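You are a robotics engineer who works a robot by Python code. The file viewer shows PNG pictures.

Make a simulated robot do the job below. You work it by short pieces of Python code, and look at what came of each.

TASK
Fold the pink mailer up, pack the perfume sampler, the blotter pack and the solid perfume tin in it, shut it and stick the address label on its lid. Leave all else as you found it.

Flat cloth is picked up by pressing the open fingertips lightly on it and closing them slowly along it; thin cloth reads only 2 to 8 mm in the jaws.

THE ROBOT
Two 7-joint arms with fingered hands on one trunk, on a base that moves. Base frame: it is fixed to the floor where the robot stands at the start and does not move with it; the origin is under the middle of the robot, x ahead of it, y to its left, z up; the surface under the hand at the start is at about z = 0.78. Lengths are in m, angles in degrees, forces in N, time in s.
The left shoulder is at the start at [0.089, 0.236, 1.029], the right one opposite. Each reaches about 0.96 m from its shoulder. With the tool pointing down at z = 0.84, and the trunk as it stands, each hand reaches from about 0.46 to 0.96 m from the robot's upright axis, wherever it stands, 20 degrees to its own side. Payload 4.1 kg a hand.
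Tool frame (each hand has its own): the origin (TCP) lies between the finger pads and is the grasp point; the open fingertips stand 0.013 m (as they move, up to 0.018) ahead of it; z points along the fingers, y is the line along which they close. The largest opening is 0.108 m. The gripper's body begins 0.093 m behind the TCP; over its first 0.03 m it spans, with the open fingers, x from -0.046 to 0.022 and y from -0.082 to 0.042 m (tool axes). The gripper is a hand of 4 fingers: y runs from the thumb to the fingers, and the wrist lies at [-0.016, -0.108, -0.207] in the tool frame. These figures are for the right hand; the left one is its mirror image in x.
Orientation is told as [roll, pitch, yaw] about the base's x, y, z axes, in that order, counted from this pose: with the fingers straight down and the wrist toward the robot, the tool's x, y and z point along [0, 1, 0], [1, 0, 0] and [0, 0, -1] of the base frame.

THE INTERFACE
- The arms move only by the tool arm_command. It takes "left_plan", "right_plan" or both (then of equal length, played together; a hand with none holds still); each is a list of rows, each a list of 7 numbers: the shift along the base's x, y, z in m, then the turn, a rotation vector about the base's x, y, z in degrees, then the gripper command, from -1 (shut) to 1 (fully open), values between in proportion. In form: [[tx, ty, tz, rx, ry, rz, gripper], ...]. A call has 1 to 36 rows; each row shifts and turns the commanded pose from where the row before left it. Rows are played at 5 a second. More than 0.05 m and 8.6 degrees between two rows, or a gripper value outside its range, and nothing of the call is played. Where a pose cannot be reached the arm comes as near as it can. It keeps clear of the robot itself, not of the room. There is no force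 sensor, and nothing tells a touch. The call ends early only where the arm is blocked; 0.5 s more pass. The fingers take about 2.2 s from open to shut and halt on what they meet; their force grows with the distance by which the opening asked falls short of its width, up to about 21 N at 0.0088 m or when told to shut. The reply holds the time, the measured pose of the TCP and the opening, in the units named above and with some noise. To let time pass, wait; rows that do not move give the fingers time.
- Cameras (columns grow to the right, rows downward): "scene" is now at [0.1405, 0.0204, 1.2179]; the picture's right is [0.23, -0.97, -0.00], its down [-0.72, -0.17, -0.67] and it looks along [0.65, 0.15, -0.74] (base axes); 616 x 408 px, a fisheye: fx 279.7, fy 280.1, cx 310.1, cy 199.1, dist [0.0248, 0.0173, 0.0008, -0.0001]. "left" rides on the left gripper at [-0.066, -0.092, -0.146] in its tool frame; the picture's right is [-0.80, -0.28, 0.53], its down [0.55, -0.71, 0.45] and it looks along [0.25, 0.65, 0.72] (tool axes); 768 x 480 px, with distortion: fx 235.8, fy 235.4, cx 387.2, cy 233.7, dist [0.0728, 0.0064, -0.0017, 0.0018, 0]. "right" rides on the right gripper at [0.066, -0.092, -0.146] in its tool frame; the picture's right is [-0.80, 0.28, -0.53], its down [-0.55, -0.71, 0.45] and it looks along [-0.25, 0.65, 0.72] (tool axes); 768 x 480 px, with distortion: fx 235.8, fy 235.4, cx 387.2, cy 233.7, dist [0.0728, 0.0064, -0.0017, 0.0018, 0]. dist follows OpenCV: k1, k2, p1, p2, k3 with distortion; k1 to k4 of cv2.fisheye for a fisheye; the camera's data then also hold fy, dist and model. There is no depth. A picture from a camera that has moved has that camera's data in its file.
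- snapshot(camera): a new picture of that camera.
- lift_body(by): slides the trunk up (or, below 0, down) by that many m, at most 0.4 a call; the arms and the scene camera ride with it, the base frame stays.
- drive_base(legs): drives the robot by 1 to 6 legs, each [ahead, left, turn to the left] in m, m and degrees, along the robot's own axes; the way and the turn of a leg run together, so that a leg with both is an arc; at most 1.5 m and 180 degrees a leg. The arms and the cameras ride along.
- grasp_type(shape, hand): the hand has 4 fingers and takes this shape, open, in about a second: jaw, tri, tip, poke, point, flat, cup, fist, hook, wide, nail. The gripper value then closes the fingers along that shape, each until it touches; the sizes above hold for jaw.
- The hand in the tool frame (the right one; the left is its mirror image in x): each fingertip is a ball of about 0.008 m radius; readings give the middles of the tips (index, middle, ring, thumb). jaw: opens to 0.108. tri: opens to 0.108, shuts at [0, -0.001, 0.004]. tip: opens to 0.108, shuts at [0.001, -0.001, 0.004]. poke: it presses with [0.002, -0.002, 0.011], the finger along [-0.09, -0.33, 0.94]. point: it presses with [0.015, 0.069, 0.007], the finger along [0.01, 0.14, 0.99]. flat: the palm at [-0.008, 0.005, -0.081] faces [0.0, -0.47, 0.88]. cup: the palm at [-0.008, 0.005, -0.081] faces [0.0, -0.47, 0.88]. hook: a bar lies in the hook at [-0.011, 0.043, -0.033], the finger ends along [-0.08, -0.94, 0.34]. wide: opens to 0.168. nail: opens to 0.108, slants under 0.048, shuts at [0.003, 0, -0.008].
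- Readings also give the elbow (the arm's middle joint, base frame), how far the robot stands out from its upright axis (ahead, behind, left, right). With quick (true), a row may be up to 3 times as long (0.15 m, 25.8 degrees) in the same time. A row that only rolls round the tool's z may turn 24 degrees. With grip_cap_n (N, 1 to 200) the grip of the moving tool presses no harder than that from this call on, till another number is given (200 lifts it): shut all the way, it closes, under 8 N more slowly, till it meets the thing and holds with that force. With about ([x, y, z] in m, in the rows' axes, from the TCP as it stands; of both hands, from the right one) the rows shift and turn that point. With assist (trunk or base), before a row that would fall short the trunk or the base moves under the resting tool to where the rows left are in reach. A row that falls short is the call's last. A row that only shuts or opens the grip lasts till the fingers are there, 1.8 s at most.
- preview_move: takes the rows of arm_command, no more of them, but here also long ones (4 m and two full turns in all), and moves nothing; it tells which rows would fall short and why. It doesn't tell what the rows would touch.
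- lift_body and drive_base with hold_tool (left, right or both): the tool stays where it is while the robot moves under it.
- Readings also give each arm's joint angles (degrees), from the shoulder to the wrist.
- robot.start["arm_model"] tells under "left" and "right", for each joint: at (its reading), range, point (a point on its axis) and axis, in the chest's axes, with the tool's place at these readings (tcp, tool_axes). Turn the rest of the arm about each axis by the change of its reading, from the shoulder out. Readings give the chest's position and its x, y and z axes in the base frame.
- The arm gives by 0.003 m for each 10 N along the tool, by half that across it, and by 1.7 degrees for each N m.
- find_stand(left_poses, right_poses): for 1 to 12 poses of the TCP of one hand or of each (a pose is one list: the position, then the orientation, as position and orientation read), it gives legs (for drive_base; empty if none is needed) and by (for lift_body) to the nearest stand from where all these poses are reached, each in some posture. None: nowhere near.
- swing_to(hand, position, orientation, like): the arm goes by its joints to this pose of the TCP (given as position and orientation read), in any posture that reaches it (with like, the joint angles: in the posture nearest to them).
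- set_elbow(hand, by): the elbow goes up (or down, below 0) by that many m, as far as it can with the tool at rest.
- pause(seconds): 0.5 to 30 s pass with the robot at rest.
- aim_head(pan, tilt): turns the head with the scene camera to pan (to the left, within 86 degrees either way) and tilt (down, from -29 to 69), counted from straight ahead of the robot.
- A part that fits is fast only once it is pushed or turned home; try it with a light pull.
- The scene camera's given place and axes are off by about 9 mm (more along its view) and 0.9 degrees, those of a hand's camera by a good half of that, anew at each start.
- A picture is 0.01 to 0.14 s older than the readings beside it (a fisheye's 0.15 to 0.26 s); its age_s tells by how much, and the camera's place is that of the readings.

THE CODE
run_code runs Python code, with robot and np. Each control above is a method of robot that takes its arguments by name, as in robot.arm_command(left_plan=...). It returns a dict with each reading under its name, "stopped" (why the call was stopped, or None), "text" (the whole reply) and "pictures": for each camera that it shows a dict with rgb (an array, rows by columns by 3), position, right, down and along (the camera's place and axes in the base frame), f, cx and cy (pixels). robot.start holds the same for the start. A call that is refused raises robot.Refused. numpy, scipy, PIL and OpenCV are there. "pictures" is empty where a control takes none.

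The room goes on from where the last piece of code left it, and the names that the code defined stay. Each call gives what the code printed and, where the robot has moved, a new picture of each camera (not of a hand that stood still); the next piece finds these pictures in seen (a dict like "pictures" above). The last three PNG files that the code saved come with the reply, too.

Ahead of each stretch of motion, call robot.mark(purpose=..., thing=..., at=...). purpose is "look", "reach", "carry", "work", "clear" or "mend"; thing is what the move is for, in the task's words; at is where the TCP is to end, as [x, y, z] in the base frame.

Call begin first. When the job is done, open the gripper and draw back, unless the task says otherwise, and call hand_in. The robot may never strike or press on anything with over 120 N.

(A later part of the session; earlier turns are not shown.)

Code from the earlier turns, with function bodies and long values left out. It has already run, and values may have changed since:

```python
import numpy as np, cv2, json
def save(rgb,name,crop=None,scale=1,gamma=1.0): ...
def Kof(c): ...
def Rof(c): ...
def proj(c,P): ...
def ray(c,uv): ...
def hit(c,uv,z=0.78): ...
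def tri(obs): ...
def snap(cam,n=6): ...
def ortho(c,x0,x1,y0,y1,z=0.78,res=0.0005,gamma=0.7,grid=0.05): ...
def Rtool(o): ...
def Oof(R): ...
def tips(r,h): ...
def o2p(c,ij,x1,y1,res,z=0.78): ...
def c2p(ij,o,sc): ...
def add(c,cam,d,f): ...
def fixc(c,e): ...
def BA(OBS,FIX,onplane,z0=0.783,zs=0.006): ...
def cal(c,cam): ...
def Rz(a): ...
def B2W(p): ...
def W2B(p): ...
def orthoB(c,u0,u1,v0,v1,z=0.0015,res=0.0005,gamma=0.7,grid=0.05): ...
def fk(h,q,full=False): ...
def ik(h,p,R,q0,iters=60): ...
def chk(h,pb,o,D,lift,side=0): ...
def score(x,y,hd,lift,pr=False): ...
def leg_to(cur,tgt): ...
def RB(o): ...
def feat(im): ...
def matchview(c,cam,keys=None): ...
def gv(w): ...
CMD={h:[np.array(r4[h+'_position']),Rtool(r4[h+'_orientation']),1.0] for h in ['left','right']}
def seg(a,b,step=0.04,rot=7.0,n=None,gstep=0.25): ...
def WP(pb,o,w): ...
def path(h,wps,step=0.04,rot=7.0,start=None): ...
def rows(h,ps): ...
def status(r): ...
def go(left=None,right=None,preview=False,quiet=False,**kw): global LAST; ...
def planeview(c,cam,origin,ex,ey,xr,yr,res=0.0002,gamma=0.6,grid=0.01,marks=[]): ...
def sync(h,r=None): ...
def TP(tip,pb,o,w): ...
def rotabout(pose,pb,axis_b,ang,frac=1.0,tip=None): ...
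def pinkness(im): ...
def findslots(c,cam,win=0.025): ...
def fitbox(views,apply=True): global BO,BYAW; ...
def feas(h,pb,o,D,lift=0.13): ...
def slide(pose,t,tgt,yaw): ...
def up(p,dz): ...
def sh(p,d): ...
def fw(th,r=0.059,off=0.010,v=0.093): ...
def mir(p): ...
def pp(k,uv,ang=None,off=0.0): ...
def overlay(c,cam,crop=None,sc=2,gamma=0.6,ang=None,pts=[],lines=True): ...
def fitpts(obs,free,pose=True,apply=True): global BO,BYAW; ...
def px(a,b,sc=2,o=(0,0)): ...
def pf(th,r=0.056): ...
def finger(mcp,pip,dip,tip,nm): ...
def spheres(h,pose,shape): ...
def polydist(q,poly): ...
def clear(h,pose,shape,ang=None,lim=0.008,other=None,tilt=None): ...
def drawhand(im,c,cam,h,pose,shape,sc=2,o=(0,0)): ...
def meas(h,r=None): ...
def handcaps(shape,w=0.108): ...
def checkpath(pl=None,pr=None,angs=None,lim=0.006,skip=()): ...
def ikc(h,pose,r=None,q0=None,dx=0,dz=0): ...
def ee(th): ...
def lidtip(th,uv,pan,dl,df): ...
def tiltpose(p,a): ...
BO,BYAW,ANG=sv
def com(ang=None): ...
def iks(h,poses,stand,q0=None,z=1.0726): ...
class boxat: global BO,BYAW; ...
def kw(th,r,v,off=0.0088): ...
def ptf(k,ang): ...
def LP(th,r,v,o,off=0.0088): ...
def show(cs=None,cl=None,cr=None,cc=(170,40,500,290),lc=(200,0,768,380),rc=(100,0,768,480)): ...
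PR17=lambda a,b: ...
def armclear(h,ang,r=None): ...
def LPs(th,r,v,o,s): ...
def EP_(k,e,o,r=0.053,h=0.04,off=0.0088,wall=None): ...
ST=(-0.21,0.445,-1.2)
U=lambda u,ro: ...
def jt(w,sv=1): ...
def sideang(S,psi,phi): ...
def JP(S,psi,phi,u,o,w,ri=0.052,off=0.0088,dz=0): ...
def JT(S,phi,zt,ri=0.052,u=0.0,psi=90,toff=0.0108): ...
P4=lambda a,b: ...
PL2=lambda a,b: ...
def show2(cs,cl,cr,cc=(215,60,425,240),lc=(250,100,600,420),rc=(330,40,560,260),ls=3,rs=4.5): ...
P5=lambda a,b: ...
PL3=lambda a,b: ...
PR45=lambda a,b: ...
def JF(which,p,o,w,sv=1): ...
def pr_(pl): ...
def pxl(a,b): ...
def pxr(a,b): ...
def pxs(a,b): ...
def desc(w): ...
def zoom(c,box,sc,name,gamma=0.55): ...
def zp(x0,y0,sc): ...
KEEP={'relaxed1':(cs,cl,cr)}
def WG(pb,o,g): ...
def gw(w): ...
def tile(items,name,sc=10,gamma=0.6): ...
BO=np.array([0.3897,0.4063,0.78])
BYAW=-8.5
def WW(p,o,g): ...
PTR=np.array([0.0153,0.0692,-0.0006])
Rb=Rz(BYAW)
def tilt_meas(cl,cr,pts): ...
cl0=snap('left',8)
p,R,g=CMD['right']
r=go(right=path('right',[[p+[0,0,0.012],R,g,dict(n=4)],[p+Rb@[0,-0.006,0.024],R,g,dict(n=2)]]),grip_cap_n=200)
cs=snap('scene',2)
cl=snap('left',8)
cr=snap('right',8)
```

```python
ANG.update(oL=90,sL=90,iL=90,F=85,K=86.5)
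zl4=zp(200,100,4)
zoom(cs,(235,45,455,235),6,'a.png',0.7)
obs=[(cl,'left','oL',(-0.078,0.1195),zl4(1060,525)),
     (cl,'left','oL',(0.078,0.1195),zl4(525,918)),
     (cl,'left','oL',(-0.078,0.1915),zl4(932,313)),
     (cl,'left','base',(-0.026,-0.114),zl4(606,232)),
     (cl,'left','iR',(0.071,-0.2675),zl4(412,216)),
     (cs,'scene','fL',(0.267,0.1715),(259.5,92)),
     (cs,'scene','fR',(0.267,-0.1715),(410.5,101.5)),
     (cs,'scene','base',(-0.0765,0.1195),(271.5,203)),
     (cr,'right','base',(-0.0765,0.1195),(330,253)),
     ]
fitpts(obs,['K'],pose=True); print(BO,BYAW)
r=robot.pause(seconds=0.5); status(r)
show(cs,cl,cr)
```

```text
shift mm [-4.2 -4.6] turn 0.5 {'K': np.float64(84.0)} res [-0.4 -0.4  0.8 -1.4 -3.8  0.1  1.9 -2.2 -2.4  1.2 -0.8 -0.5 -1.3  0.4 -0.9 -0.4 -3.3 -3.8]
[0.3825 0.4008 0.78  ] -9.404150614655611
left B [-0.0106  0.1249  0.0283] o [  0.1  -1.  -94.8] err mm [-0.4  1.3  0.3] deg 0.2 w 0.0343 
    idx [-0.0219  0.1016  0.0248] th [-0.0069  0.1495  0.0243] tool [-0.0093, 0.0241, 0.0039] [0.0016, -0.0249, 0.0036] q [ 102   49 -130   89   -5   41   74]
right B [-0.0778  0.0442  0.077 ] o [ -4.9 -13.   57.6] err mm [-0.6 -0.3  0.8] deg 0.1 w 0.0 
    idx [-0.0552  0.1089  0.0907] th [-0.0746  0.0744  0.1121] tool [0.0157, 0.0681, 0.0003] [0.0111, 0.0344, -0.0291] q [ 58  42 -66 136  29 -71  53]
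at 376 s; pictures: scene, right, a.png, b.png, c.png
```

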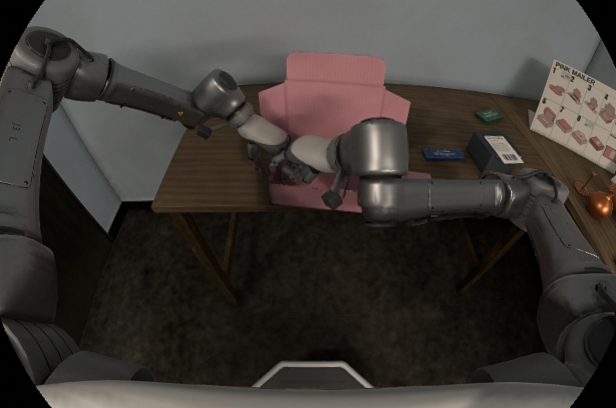

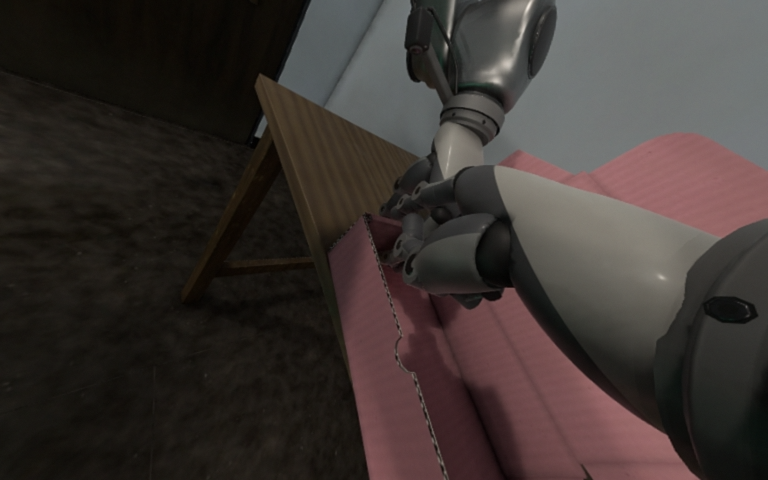

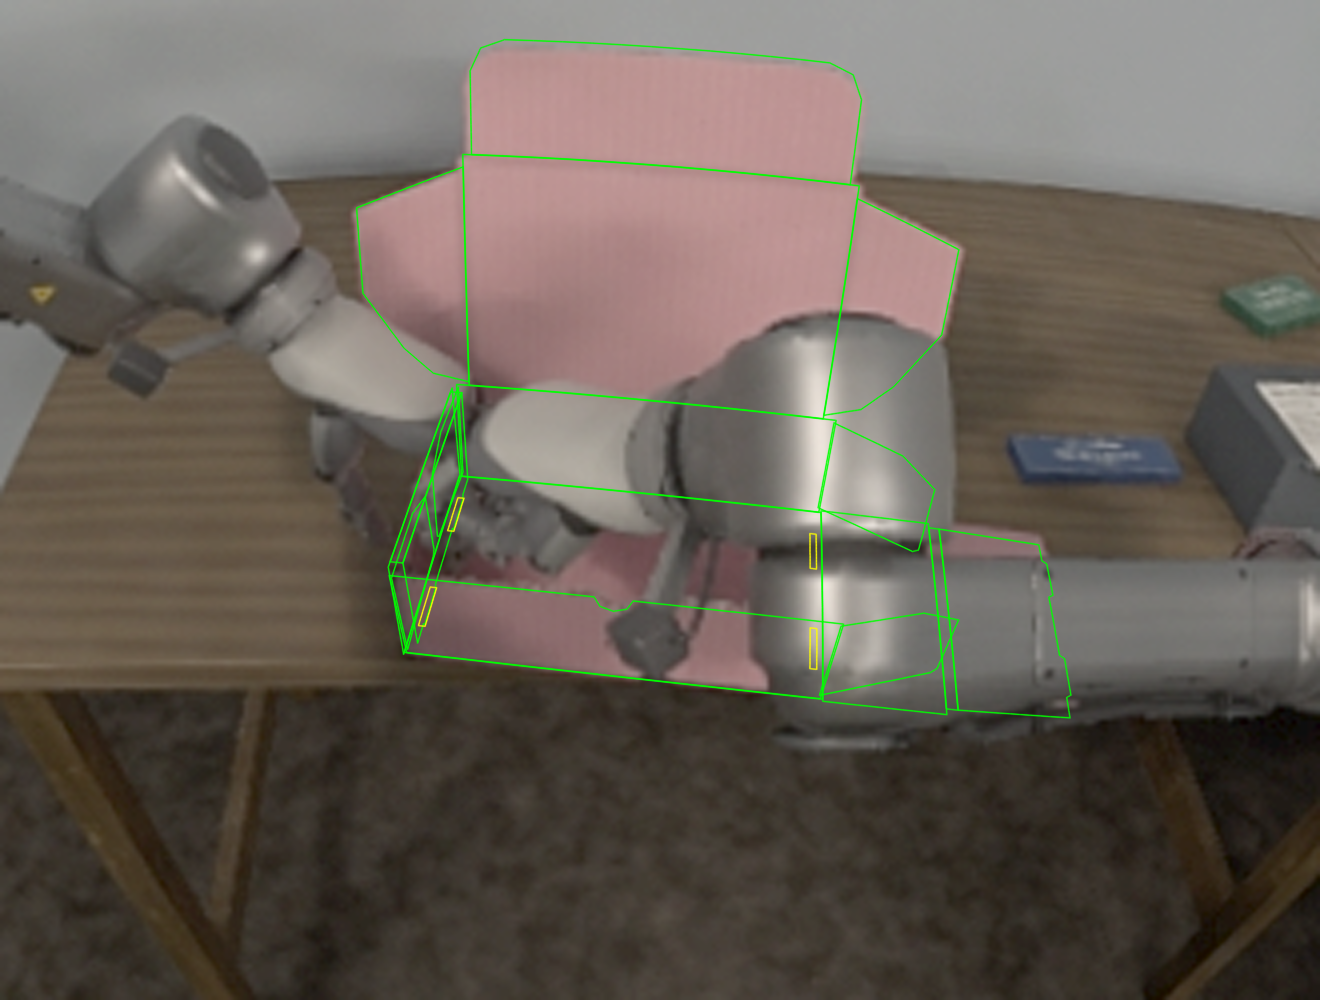

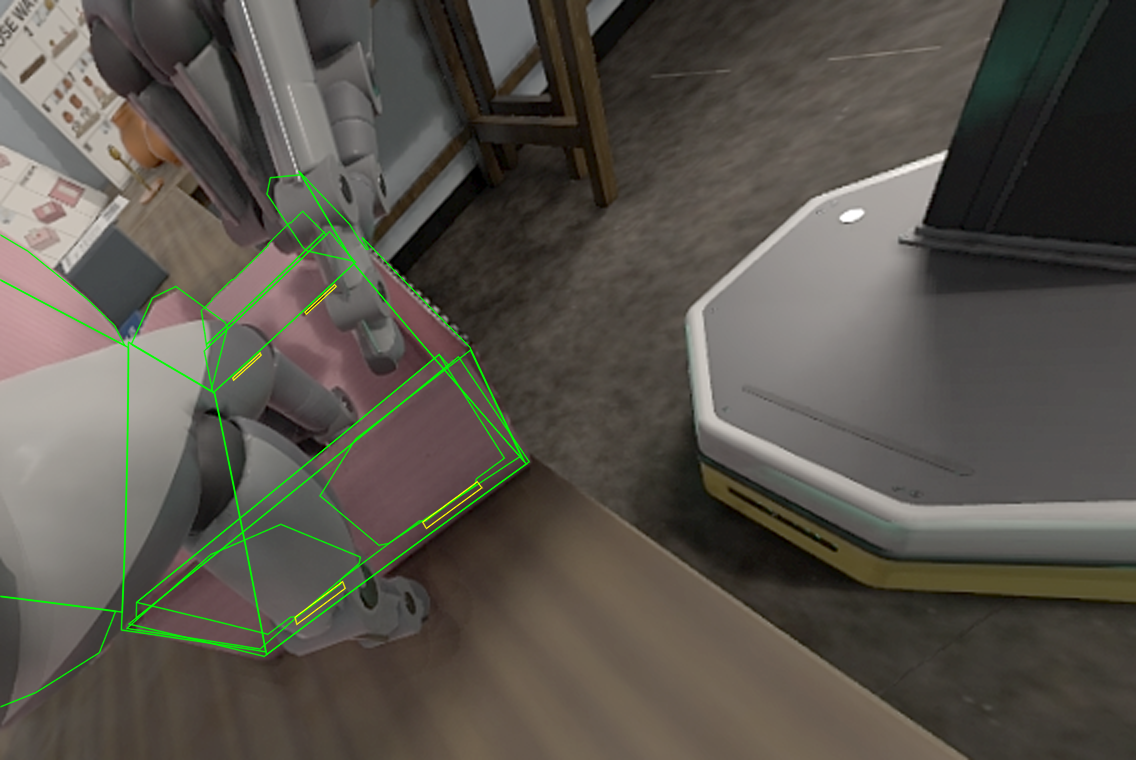

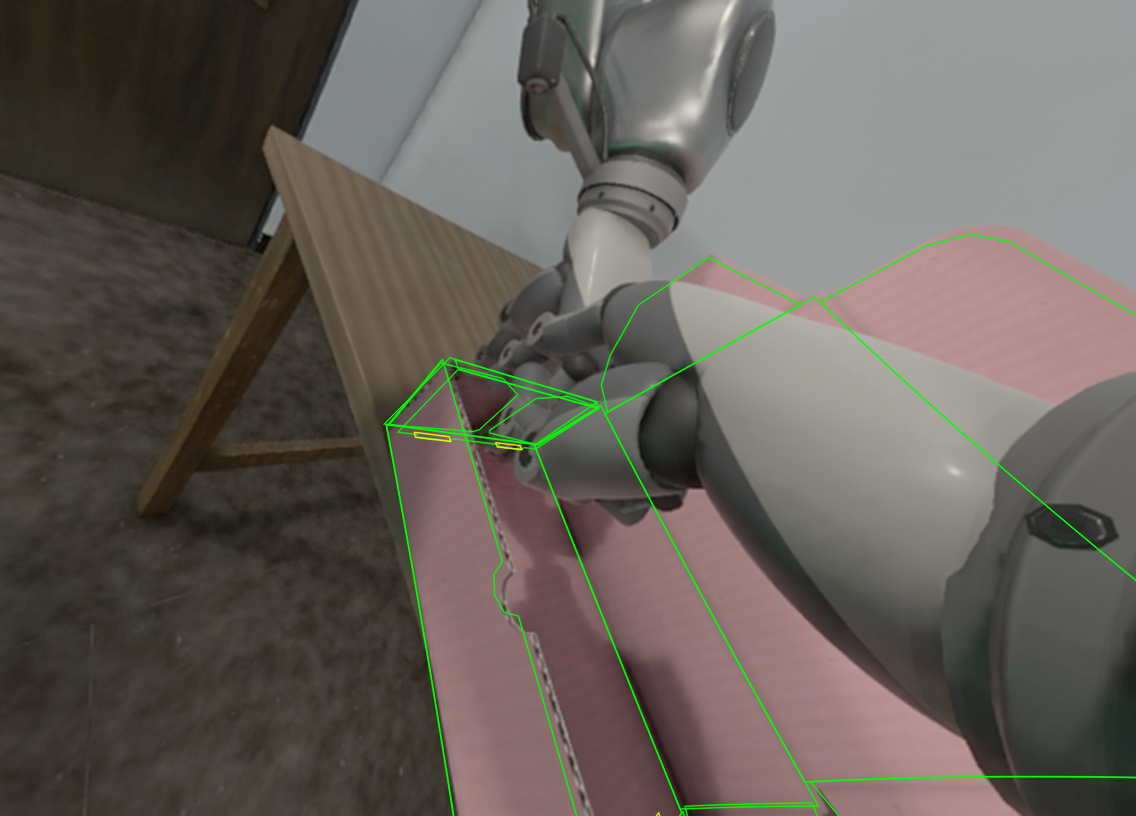

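```python
ANG.update(K=85.5,F=85.5,eFR=20,eKR=30)
SH={'left':'jaw','right':'point'}
L1=WP((-0.011,0.120,0.060),(0,-1,-94),0.036); L2=WP((-0.010,0.112,0.096),(1,-1,-92),0.045)
L3=WP((-0.009,0.045,0.096),(3,0,-90),0.068); L4=WP((-0.008,0.031,0.055),(3,0,-90),0.07); L5=WP((-0.008,0.031,0.020),(3,0,-90),0.07); L6=WP((-0.008,0.031,0.0055),(3,0,-90),0.07)
pl=path('left',[L1+[dict(n=2)],L2+[dict(n=2)],L3+[dict(n=3)],L4+[dict(n=2)],L5+[dict(n=2)],L6+[dict(n=3)]])
def EPr(k,e,o,r=0.056,h=0.03,wall=None):
    return EP_(k,e,o,r=r,h=h,wall=wall)
R1=TP(PTR,(-0.050,0.030,0.118),(0,-12,64),.108); R2=TP(PTR,(-0.055,-0.10,0.125),(0,-18,76),.108); R3=TP(PTR,(-0.085,-0.175,0.10),(0,-24,82),.108)
R4=EPr('eFR',2,(-2,-28,80),h=0.036,wall=85.5)[0]
pr=path('right',[R1,R2,R3,R4],step=0.032,rot=7)
print(len(pl),len(pr))
checkpath(pl,pr,lim=0.007,skip=('base:i3','base:t2','TABLE:i3','TABLE:t2','base:i2','base:m3','TABLE:m3','base:r3','TABLE:r3'))
for x in iks('right',pr,ST)[::2]: print(x)
for x in iks('left',pl,ST)[::3]: print(x)
go(pl,pr,preview=True);
```

```text
14 14
0 L {'iL:i3': 6, 'HAND:i1-i3': 12} R {}
1 L {'HAND:i1-i3': 25} R {}
13 L {'base:m2': 6, 'TABLE:i2': 6} R {}
(array([ 59,  49, -66, 137,  35, -64,  51]), np.float64(0.0), 7, array([ 0.17, -0.02,  0.98]))
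(array([ 60,  62, -64, 138,  50, -51,  42]), np.float64(0.0), 5, array([ 0.13, -0.08,  1.03]))
(array([ 57,  73, -62, 139,  60, -38,  28]), np.float64(0.0), 5, array([ 0.08, -0.12,  1.06]))
(array([ 54,  82, -59, 137,  81, -29,   5]), np.float64(0.0), 6, array([ 0.03, -0.15,  1.09]))
(array([ 42,  87, -45, 134, 109, -30, -26]), np.float64(0.0), 10, array([-0.02, -0.16,  1.09]))
(array([ 13,  77, -12, 128, 117, -47, -42]), np.float64(0.0), 15, array([-0.07, -0.17,  0.99]))
(array([  4,  63,  -5, 128, 106, -53, -42]), np.float64(0.0), 15, array([-0.1 , -0.14,  0.9 ]))
(array([  90,   52, -107,   84,  -30,   49,   94]), np.float64(0.0), 40, array([0.22, 0.86, 1.14]))
(array([ 84,  54, -88,  84, -46,  57, 109]), np.float64(0.0), 58, array([0.21, 0.87, 1.12]))
(array([ 88,  48, -90,  86, -51,  50, 119]), np.float64(0.0), 52, array([0.23, 0.83, 1.13]))
(array([ 83,  44, -91,  84, -54,  46, 118]), np.float64(0.0), 53, array([0.24, 0.82, 1.1 ]))
(array([ 80,  43, -90,  83, -56,  45, 118]), np.float64(0.0), 54, array([0.24, 0.82, 1.07]))
14 rows; every row is in reach
left fingertips at the last pose, as now bent (base frame): [[0.366, 0.411, 0.782], [0.385, 0.408, 0.783], [0.402, 0.404, 0.787], [0.385, 0.457, 0.784]]
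right fingertips at the last pose, as now bent (base frame): [[0.268, 0.244, 0.816], [0.259, 0.146, 0.835], [0.272, 0.135, 0.84], [0.257, 0.203, 0.827]]
at 376 s; pictures: scene
```

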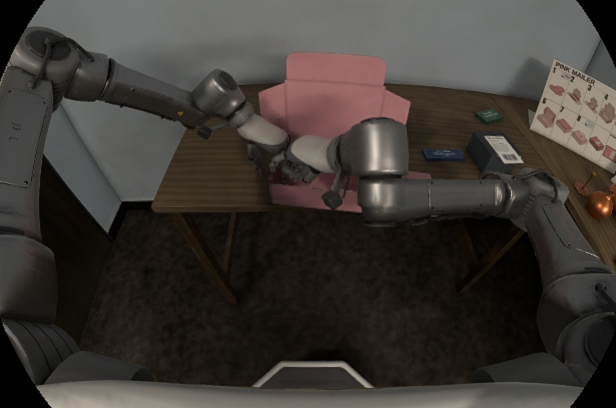

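```python
robot.mark(purpose='reach', thing='pink mailer floor and front right ear', at=[float(x) for x in R4[0]])
r=go(pl,pr)
cs=snap('scene',3); cl=snap('left',3); cr=snap('right',3)
show(cs,cl,cr)
```

```text
left B [-0.0099  0.0298  0.0161] o [  2.3  -0.8 -90.1] err mm [-1.9 -1.2 10.6] deg 1.1 w 0.0691 
    idx [-0.0188 -0.0125  0.0127] th [-0.0045  0.0727  0.0133] tool [-0.009, 0.0422, 0.0036] [0.0053, -0.043, 0.0024] q [ 102   40 -127   92   -4   27   82]
right B [-0.0838 -0.237   0.0054] o [ -2.  -28.1  80.1] err mm [-1.8 -2.1  1. ] deg 0.1 w 0.0 
    idx [-0.0867 -0.1754  0.0373] th [-0.0929 -0.2183  0.0469] tool [0.0134, 0.0681, -0.0003] [0.0111, 0.0344, -0.0291] q [ 25  87 -41 126 138 -26 -70]
at 380 s; pictures: scene, right, left, a.png, b.png, c.png
```

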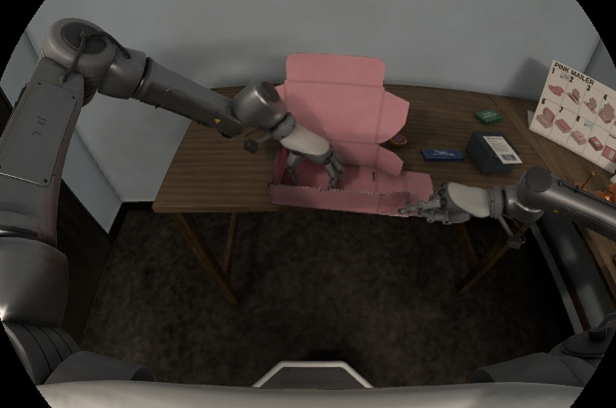

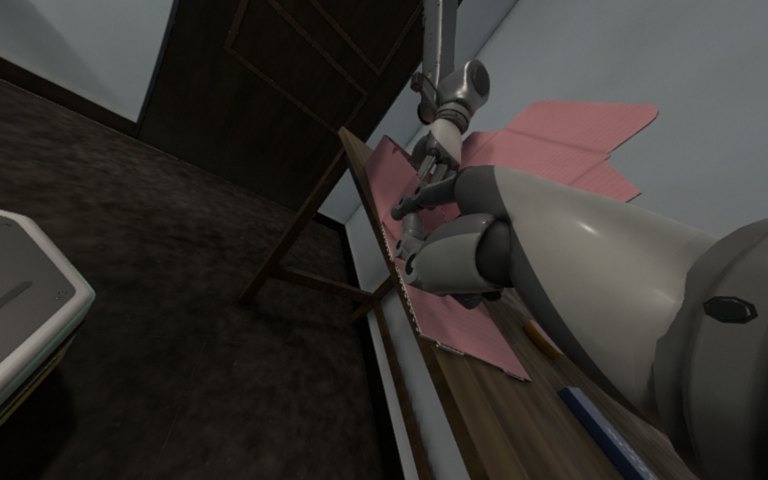

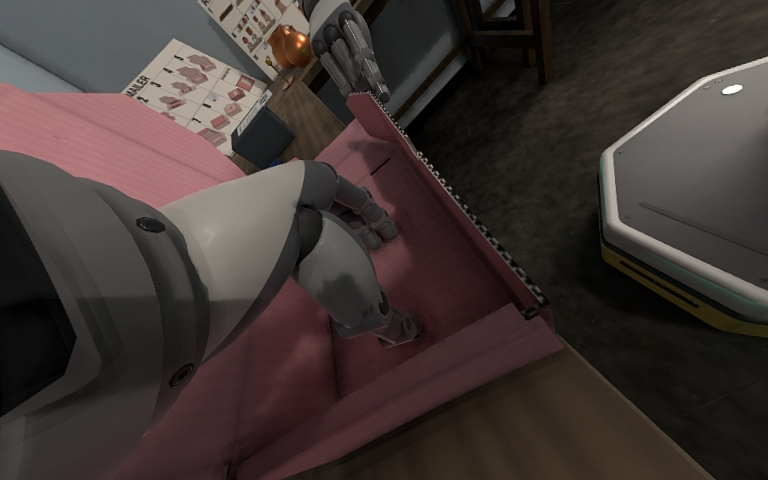

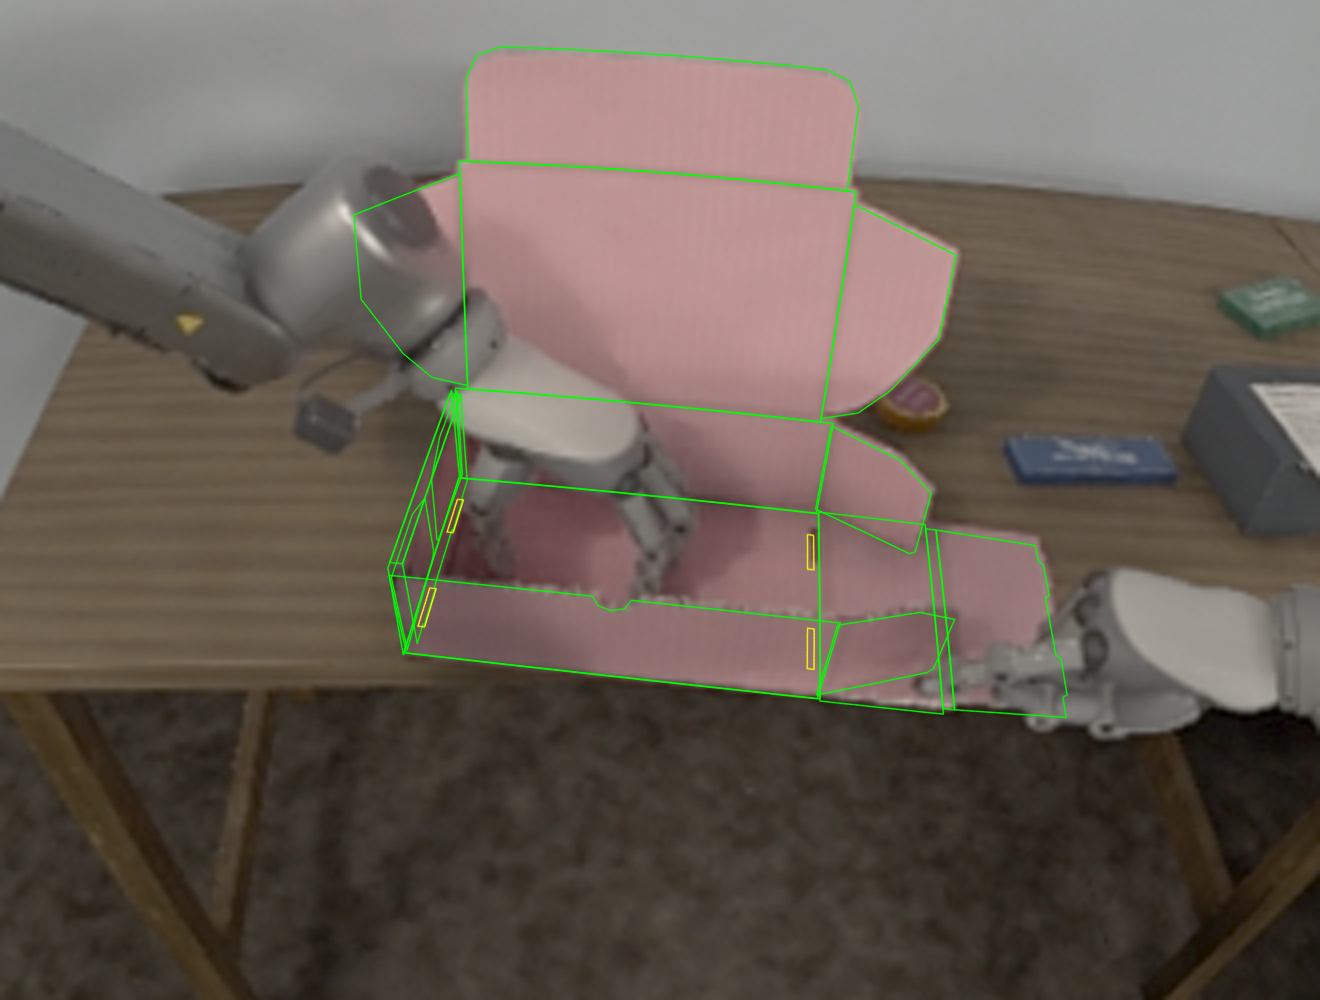

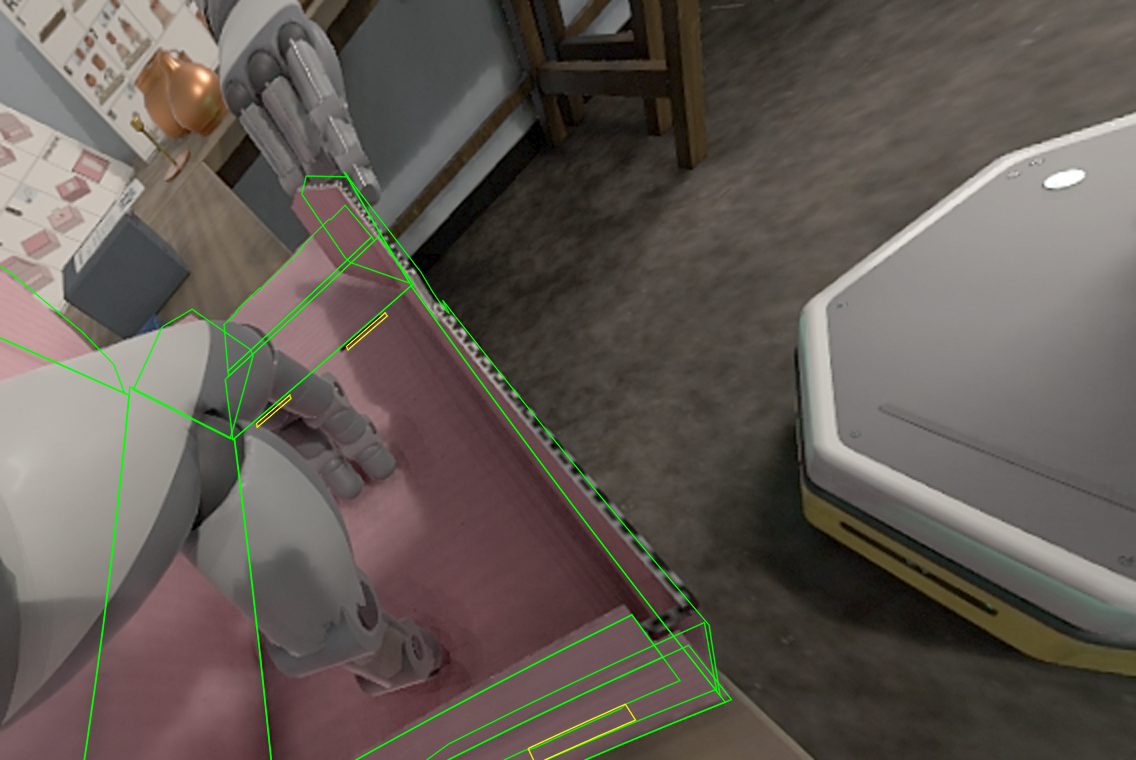

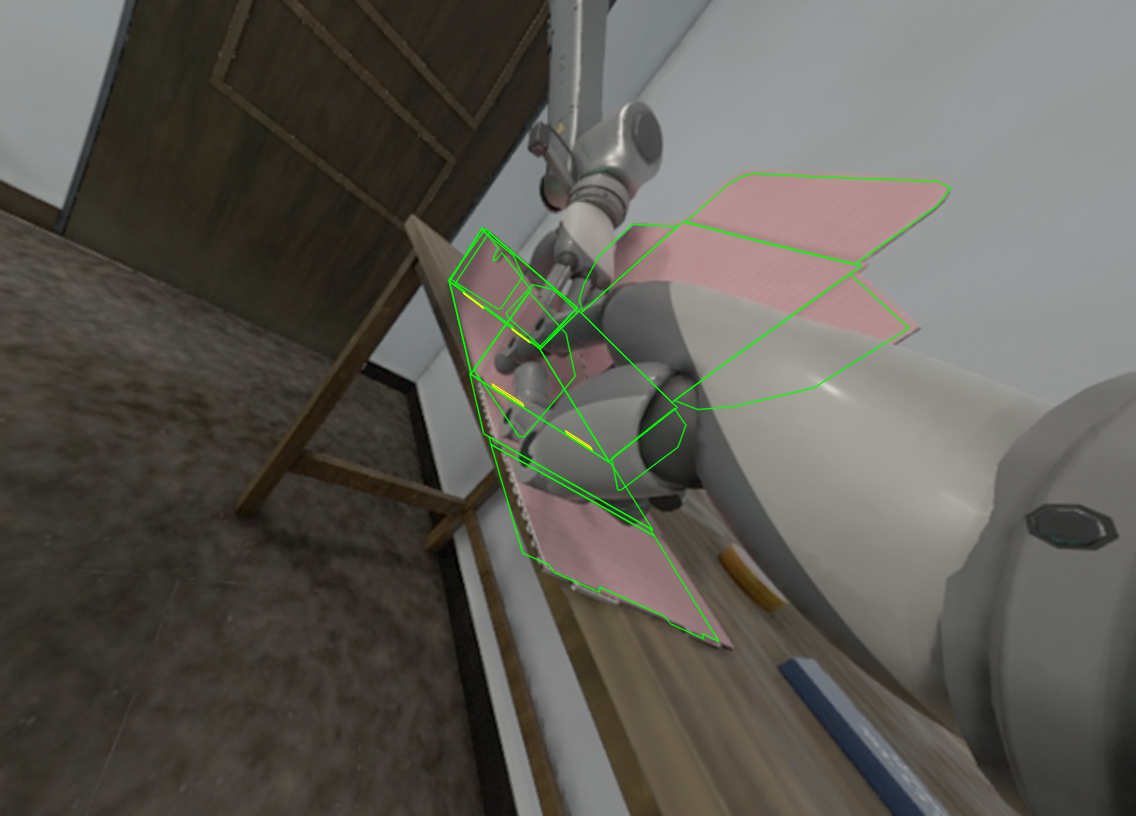

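```python
obs=[(cs,'scene','base',(-0.0765,0.1195),pxs(405,653)),
     (cs,'scene','oR',(-0.078,-0.1915),pxs(946,706)),
     (cs,'scene','iR',(0.071,-0.2675),pxs(1040,537)),
     (cs,'scene','fR',(0.267,-0.1715),pxs(959,251)),
     (cs,'scene','lid',(0.2965,0.11),pxs(458,159)),
     (cs,'scene','F',(-0.1475,-0.118),pxs(840,615)),
     (cl,'left','base',(-0.026,-0.114),pxl(341,352)),
     (cl,'left','base',(-0.054,-0.114),pxl(381,317)),
     (cl,'left','oL',(-0.078,0.1195),pxl(727,697)),
     (cl,'left','F',(-0.1475,0.118),pxl(703,612)),
     (cl,'left','F',(-0.1475,-0.118),pxl(340,186)),
     (cl,'left','eFR',(-0.13,-0.1895),pxl(292,207)),
     (cr,'right','iR',(0.071,-0.2675),pxr(733,647)),
     (cr,'right','iR',(-0.071,-0.2675),pxr(541,566)),
     ]
fitpts(obs,['K','F','eFR'],pose=True); print(BO,BYAW)
earF=[(22,(-2,-28,79),87,.034,1),(48,(-1,-29,78),90,.03,2),(75,(0,-29,77),89,.026,2),(102,(1,-28,78),86,.023,1),(125,(2,-27,79),85,.021,1),(145,(4,-26,80),85,.02,1),(160,(6,-25,81),85,.019,2)]
ps=[EP_('eFR',e,o,wall=w,r=0.056,h=h) for e,o,w,h,n in earF]
Lh=[np.array(r['left_position']),Rtool(r['left_orientation']),gv(0.07)]
for k,(p,an) in zip(earF,ps): print(k[0],clear('right',p,'point',an,0.008,other=('left',Lh,'jaw')))
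pr=path('right',[p+[dict(n=k[4])] for (p,_),k in zip(ps,earF)])
go(None,pr,preview=True);
```

```text
shift mm [ 3.1 -0.5] turn 1.3 {'K': np.float64(86.6), 'F': np.float64(84.7), 'eFR': np.float64(22.6)} res [-0.  -0.6 -0.6 -1.  -2.7 -0.8 -2.3 -0.4 -1.4  0.5  0.4 -0.1  0.  -0.5 -2.8  1.8 -2.1 -2.5 -0.5 -0.1 -2.4 -4.  -1.5 -1.3 -4.6 -3.3 -1.1 -2. ]
[0.3856 0.4004 0.78  ] -8.118970983452925
22 {'eFR:i3': 0, 'eFR:i2': 4}
48 {'eFR:i3': 0, 'eFR:i2': 7}
75 {'eFR:i3': 0, 'eFR:i2': 7}
102 {'eFR:i3': 0, 'eFR:i2': 6}
125 {'eFR:i3': 0, 'eFR:i2': 5}
145 {'eFR:i3': 0, 'eFR:i2': 3}
160 {'eFR:i3': 0, 'eFR:i2': 2}
10 rows; every row is in reach
right fingertips at the last pose, as now bent (base frame): [[0.325, 0.341, 0.802], [0.328, 0.242, 0.823], [0.342, 0.233, 0.825], [0.319, 0.299, 0.814]]
at 380 s; pictures: scene
```

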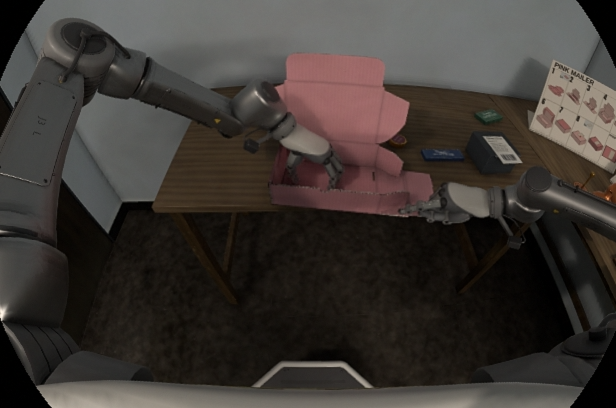

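```python
rel=[(135,(3,-26,79),85,.02,1),(112,(2,-27,78),85,.02,1),(90,(1,-28,77),85,.02,1),(66,(0,-29,76),85,.026,1)]
pr2=pr+[pr[-1]]*14
pr2+=path('right',[EP_('eFR',e,o,wall=w,r=0.056,h=h)[0]+[dict(n=n)] for e,o,w,h,n in rel],start=pr[-1])
robot.mark(purpose='work', thing='front right ear of the pink mailer', at=[float(x) for x in pr[-1][0]])
r=go(None,pr2)
ANG.update(eFR=85)
cs=snap('scene',3); cl=snap('left',3); cr=snap('right',3)
show(cs,cl,cr)
```

```text
left B [-0.0127  0.0302  0.015 ] o [  2.7  -0.5 -91.7] err mm [-2.3 -1.   9.5] deg 0.7 w 0.0675 
    idx [-0.0227 -0.0118  0.0113] th [-0.0071  0.0716  0.0112] tool [-0.009, 0.0422, 0.0036] [0.0042, -0.0416, 0.0036] q [ 103   40 -127   92   -4   27   82]
right B [-0.0329 -0.2092 -0.0015] o [  0.1 -29.   75.9] err mm [-1.4 -0.4  0.9] deg 0.1 w 0.0 
    idx [-0.0329 -0.1478  0.031 ] th [-0.0397 -0.191   0.0406] tool [0.015, 0.0678, 0.0005] [0.0111, 0.0344, -0.0291] q [ 35  79 -48 117 134 -27 -63]
at 386 s; pictures: scene, right, a.png, b.png, c.png
```

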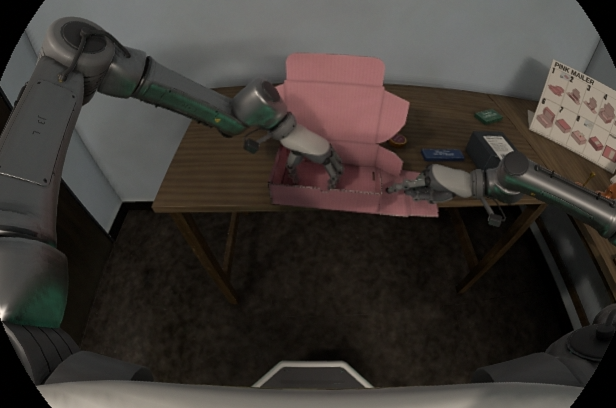

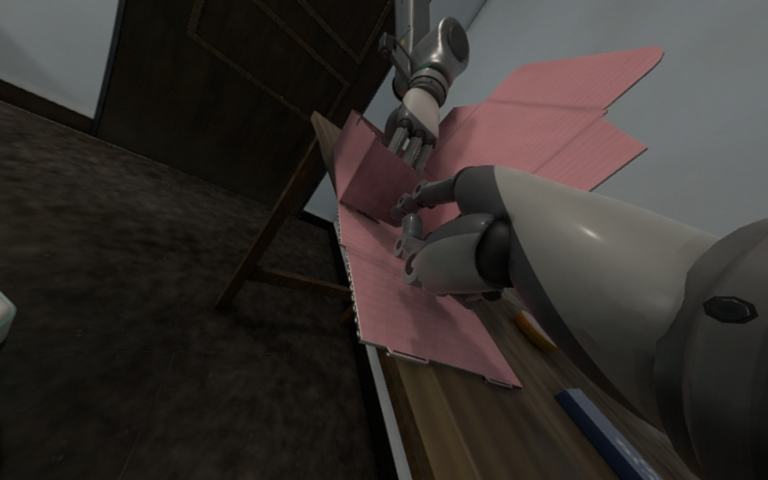

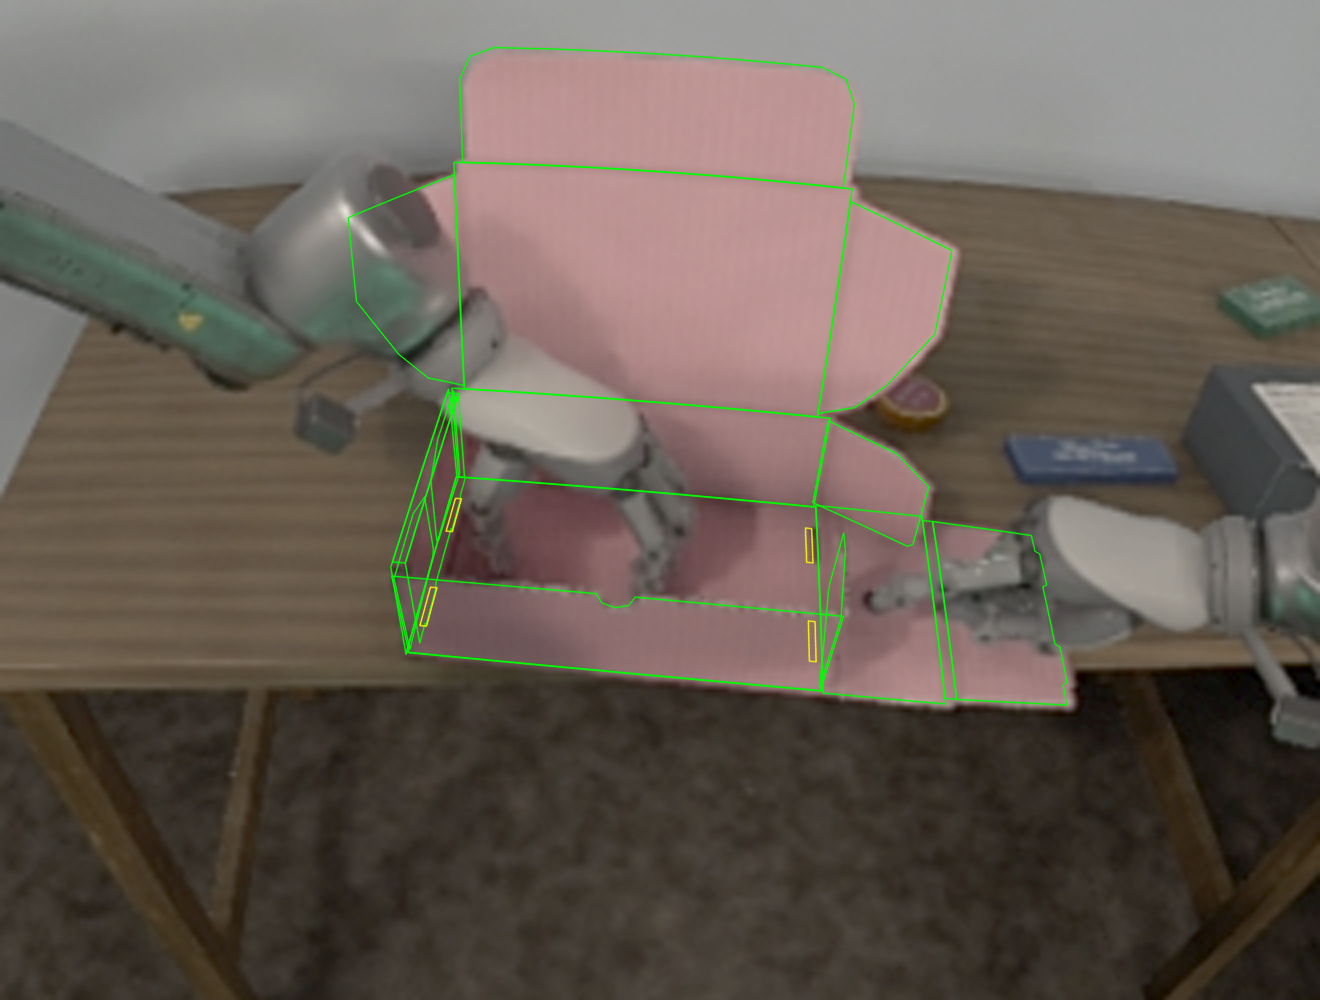

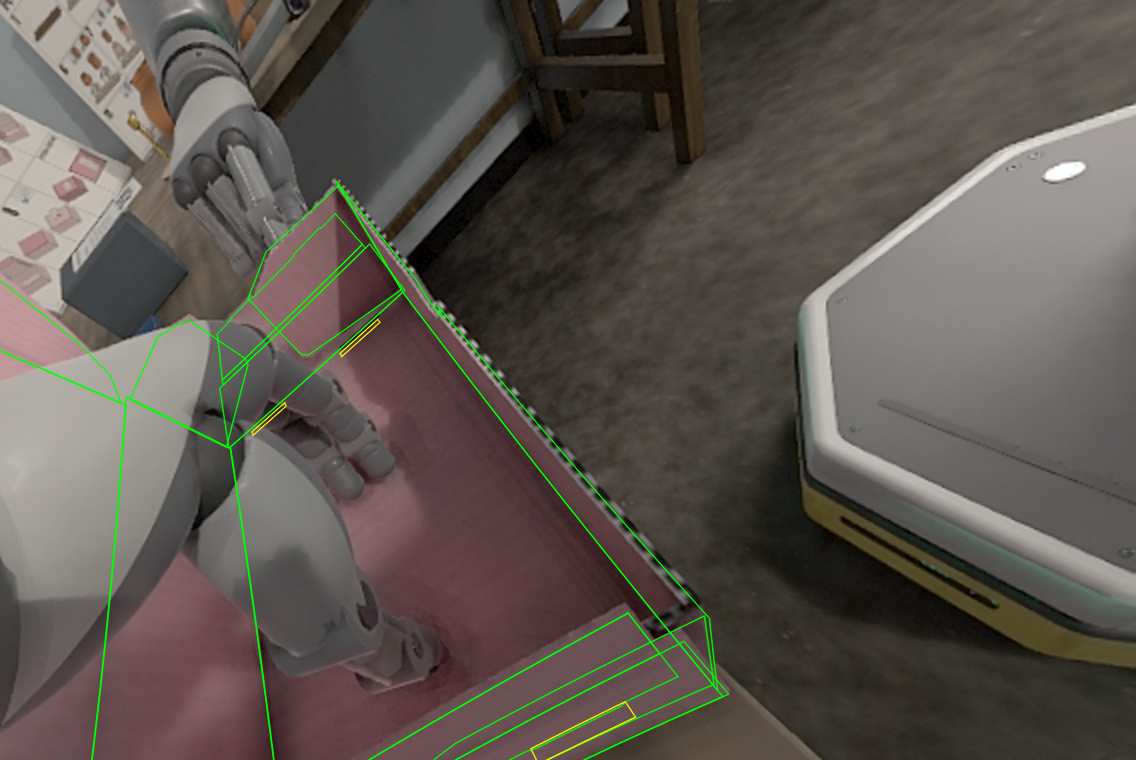

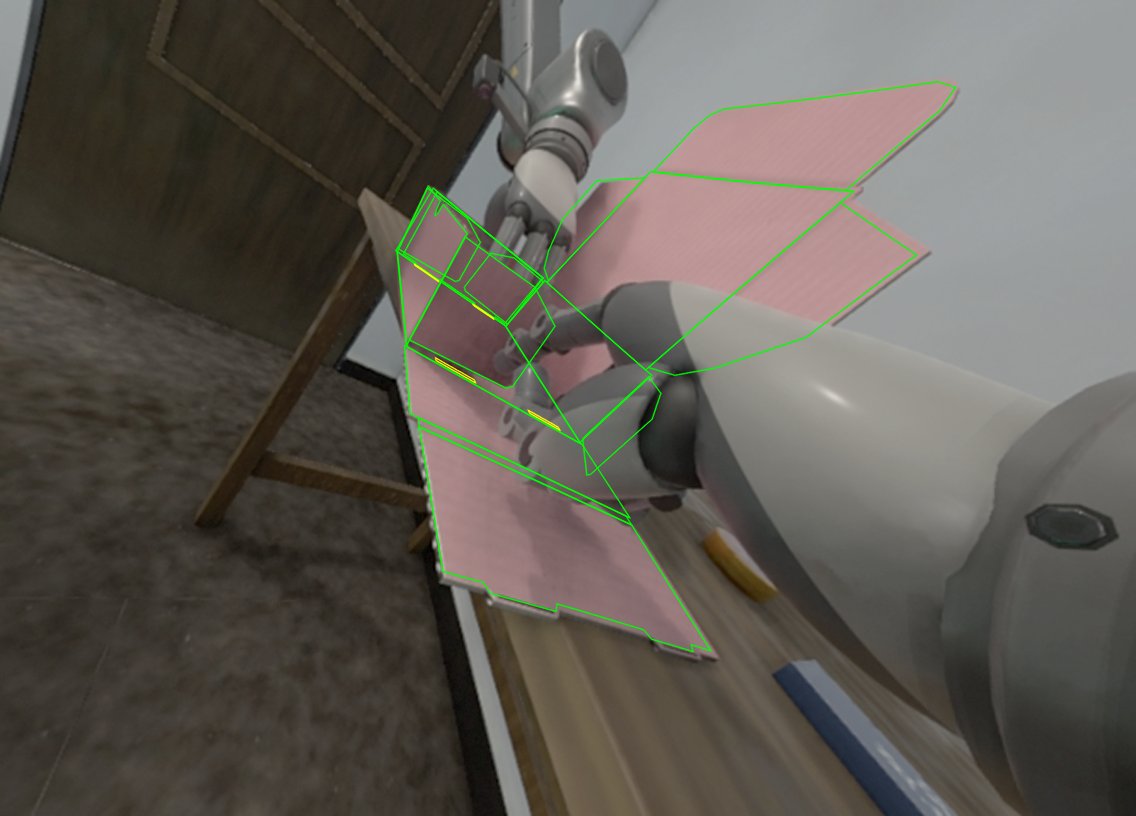

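```python
OBS={'disp':((0.42,-0.18,0.78),(0.55,-0.03,0.857)),'label':((0.385,-0.15,0.85),(0.51,-0.06,0.858)),'blot':((0.47,-0.015,0.78),(0.517,0.12,0.793)),'tin':((0.535,0.18,0.78),(0.587,0.231,0.798))}
def oclear(h,pose,shape,lim=0.03):
    Pw,Rr,N=spheres(h,pose,shape); out={}
    for k,(a,b) in OBS.items():
        d=np.linalg.norm(np.maximum(np.maximum(np.array(a)-Pw,Pw-np.array(b)),0),axis=1)-Rr
        if d.min()<lim: out[k+':'+N[d.argmin()]]=round(d.min()*1000)
    return out
ANG.update(eKR=30)
W1=TP(PTR,(-0.005,-0.203,0.036),(0,-26,78),.108); W2=TP(PTR,(0.062,-0.206,0.038),(2,-23,82),.108)
earK=[(14,(3,-23,84),87,.036,2),(40,(2,-25,82),90,.034,2),(62,(1,-27,78),90,.031,1),(82,(0,-29,74),89,.028,1),(103,(-3,-28,73),87,.025,1),(125,(-6,-26,72),86,.022,1),(144,(-10,-24,71),85,.02,1),(158,(-12,-23,70),85,.019,2)]
ps=[EP_('eKR',e,o,wall=w,r=0.056,h=h) for e,o,w,h,n in earK]
Lh=[np.array(r['left_position']),Rtool(r['left_orientation']),gv(0.07)]
pr0=path('right',[W1,W2],step=0.035)
for p in pr0: print(clear('right',p,'point',None,0.009),oclear('right',p,'point'))
for k,(p,an) in zip(earK,ps): print(k[0],clear('right',p,'point',an,0.009,other=('left',Lh,'jaw')),oclear('right',p,'point'))
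pr=pr0+path('right',[p+[dict(n=k[4])] for (p,_),k in zip(ps,earK)],start=pr0[-1])
go(None,pr,preview=True);
```

```text
{} {}
{} {}
{} {'label:wrist': 28}
{} {'label:wrist': 16}
{} {'disp:flange': 21, 'label:wrist': 15}
14 {'eKR:i2': -1, 'eKR:i3': 0} {'disp:wrist': 15, 'label:wrist': 21, 'blot:r2': 27}
40 {'eKR:i3': 0, 'eKR:i2': 2} {'disp:wrist': 18, 'label:wrist': 16}
62 {'eKR:i3': 0, 'eKR:i2': 4} {'label:wrist': 29}
82 {'eKR:i3': 0, 'eKR:i2': 6} {}
103 {'eKR:i3': 0, 'eKR:i2': 7} {}
125 {'eKR:i3': 0, 'eKR:i2': 7} {}
144 {'eKR:i3': 0, 'eKR:i2': 8} {}
158 {'eKR:i3': 0, 'eKR:i2': 8} {}
16 rows; every row is in reach
right fingertips at the last pose, as now bent (base frame): [[0.423, 0.326, 0.803], [0.39, 0.236, 0.833], [0.399, 0.223, 0.84], [0.402, 0.29, 0.816]]
at 386 s; pictures: scene
```

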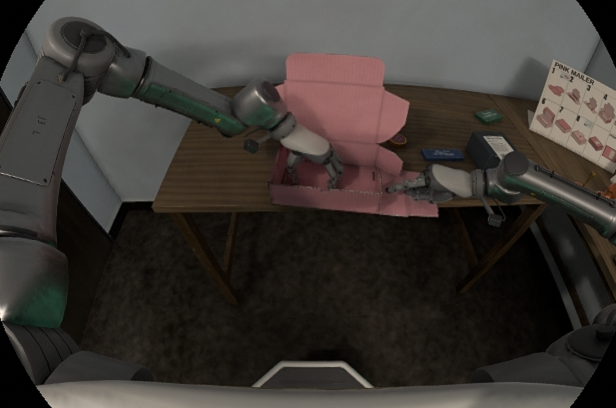

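```python
import inspect
print(ANG, BO, BYAW)
for p in pr: print(desc(p) if True else '')
```

```text
{'base': 0.0, 'F': np.float64(84.71522458198467), 'K': np.float64(86.58678577888122), 'lid': -3, 'T': 0.0, 'eFL': 90, 'eKL': 90, 'oL': 90, 'sL': 90, 'iL': 90, 'fL': np.float64(13.391257007193053), 'eFR': 85, 'eKR': 30, 'oR': 0.0, 'sR': 0.0, 'iR': 0.0, 'fR': 0.0, 'tilt': 0.0, 'rock': 0} [0.3856 0.4004 0.78  ] -8.118970983452925
(array([-0.0172, -0.2378,  0.0013]), array([ -0. , -27.5,  68.9]), np.float64(0.108))
(array([-0.0029, -0.2668,  0.0051]), array([  0. , -26. ,  69.9]), np.float64(0.108))
(array([ 0.0208, -0.2681,  0.0067]), array([  0.6, -25. ,  71.2]), np.float64(0.108))
(array([ 0.0446, -0.2694,  0.0083]), array([  1.3, -24. ,  72.5]), np.float64(0.108))
(array([ 0.0683, -0.2708,  0.0099]), array([  2. , -23. ,  73.9]), np.float64(0.108))
(array([ 0.0749, -0.2537,  0.0097]), array([  2.5, -23. ,  74.9]), np.float64(0.108))
(array([ 0.0815, -0.2367,  0.0094]), array([  3. , -23. ,  75.9]), np.float64(0.108))
(array([ 0.0674, -0.2324,  0.0073]), array([  2.5, -24. ,  74.9]), np.float64(0.108))
(array([ 0.0533, -0.2282,  0.0053]), array([  2. , -25. ,  73.9]), np.float64(0.108))
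(array([ 0.033 , -0.213 ,  0.0004]), array([  1. , -27. ,  69.9]), np.float64(0.108))
(array([ 0.0206, -0.1945, -0.0035]), array([ -0. , -29. ,  65.9]), np.float64(0.108))
(array([ 0.0178, -0.1748, -0.0028]), array([ -3. , -28. ,  64.9]), np.float64(0.108))
(array([ 0.0222, -0.1551, -0.0025]), array([ -6. , -26. ,  63.9]), np.float64(0.108))
(array([ 0.0317, -0.1411, -0.0015]), array([-10. , -24. ,  62.9]), np.float64(0.108))
(array([ 0.0363, -0.1371, -0.0016]), array([-11. , -23.5,  62.4]), np.float64(0.108))
(array([ 0.041 , -0.1331, -0.0018]), array([-12. , -23. ,  61.9]), np.float64(0.108))
at 386 s; pictures: none, as the robot has not moved
```

```python
robot.mark(purpose='work',thing='mailer: back right ear',at=[float(x) for x in pr[-1][0]])
r=go(right=pr+[pr[-1]]*14)
cs=snap('scene'); cr=snap('right'); cl=snap('left')
ANG0=dict(ANG); ANG['eKR']=158
show(cs,cl,cr)
```

```text
left B [-0.0126  0.0302  0.015 ] o [  2.7  -0.5 -91.7] err mm [-2.2 -1.   9.5] deg 0.7 w 0.0675 
    idx [-0.0226 -0.0118  0.0113] th [-0.007   0.0716  0.0112] tool [-0.009, 0.0422, 0.0036] [0.0042, -0.0416, 0.0036] q [ 102   40 -126   92   -5   27   83]
right B [ 0.0404 -0.1331  0.0007] o [-11.8 -23.1  70.4] err mm [-0.6 -0.   2.5] deg 0.5 w 0.1036 
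    idx [ 0.0481 -0.0681  0.024 ] th [ 0.0317 -0.1073  0.0383] tool [0.015, 0.0678, 0.0005] [0.0111, 0.0344, -0.0291] q [  98   65 -125  119  132   20  -48]
at 392 s; pictures: scene, right, a.png, b.png, c.png
```

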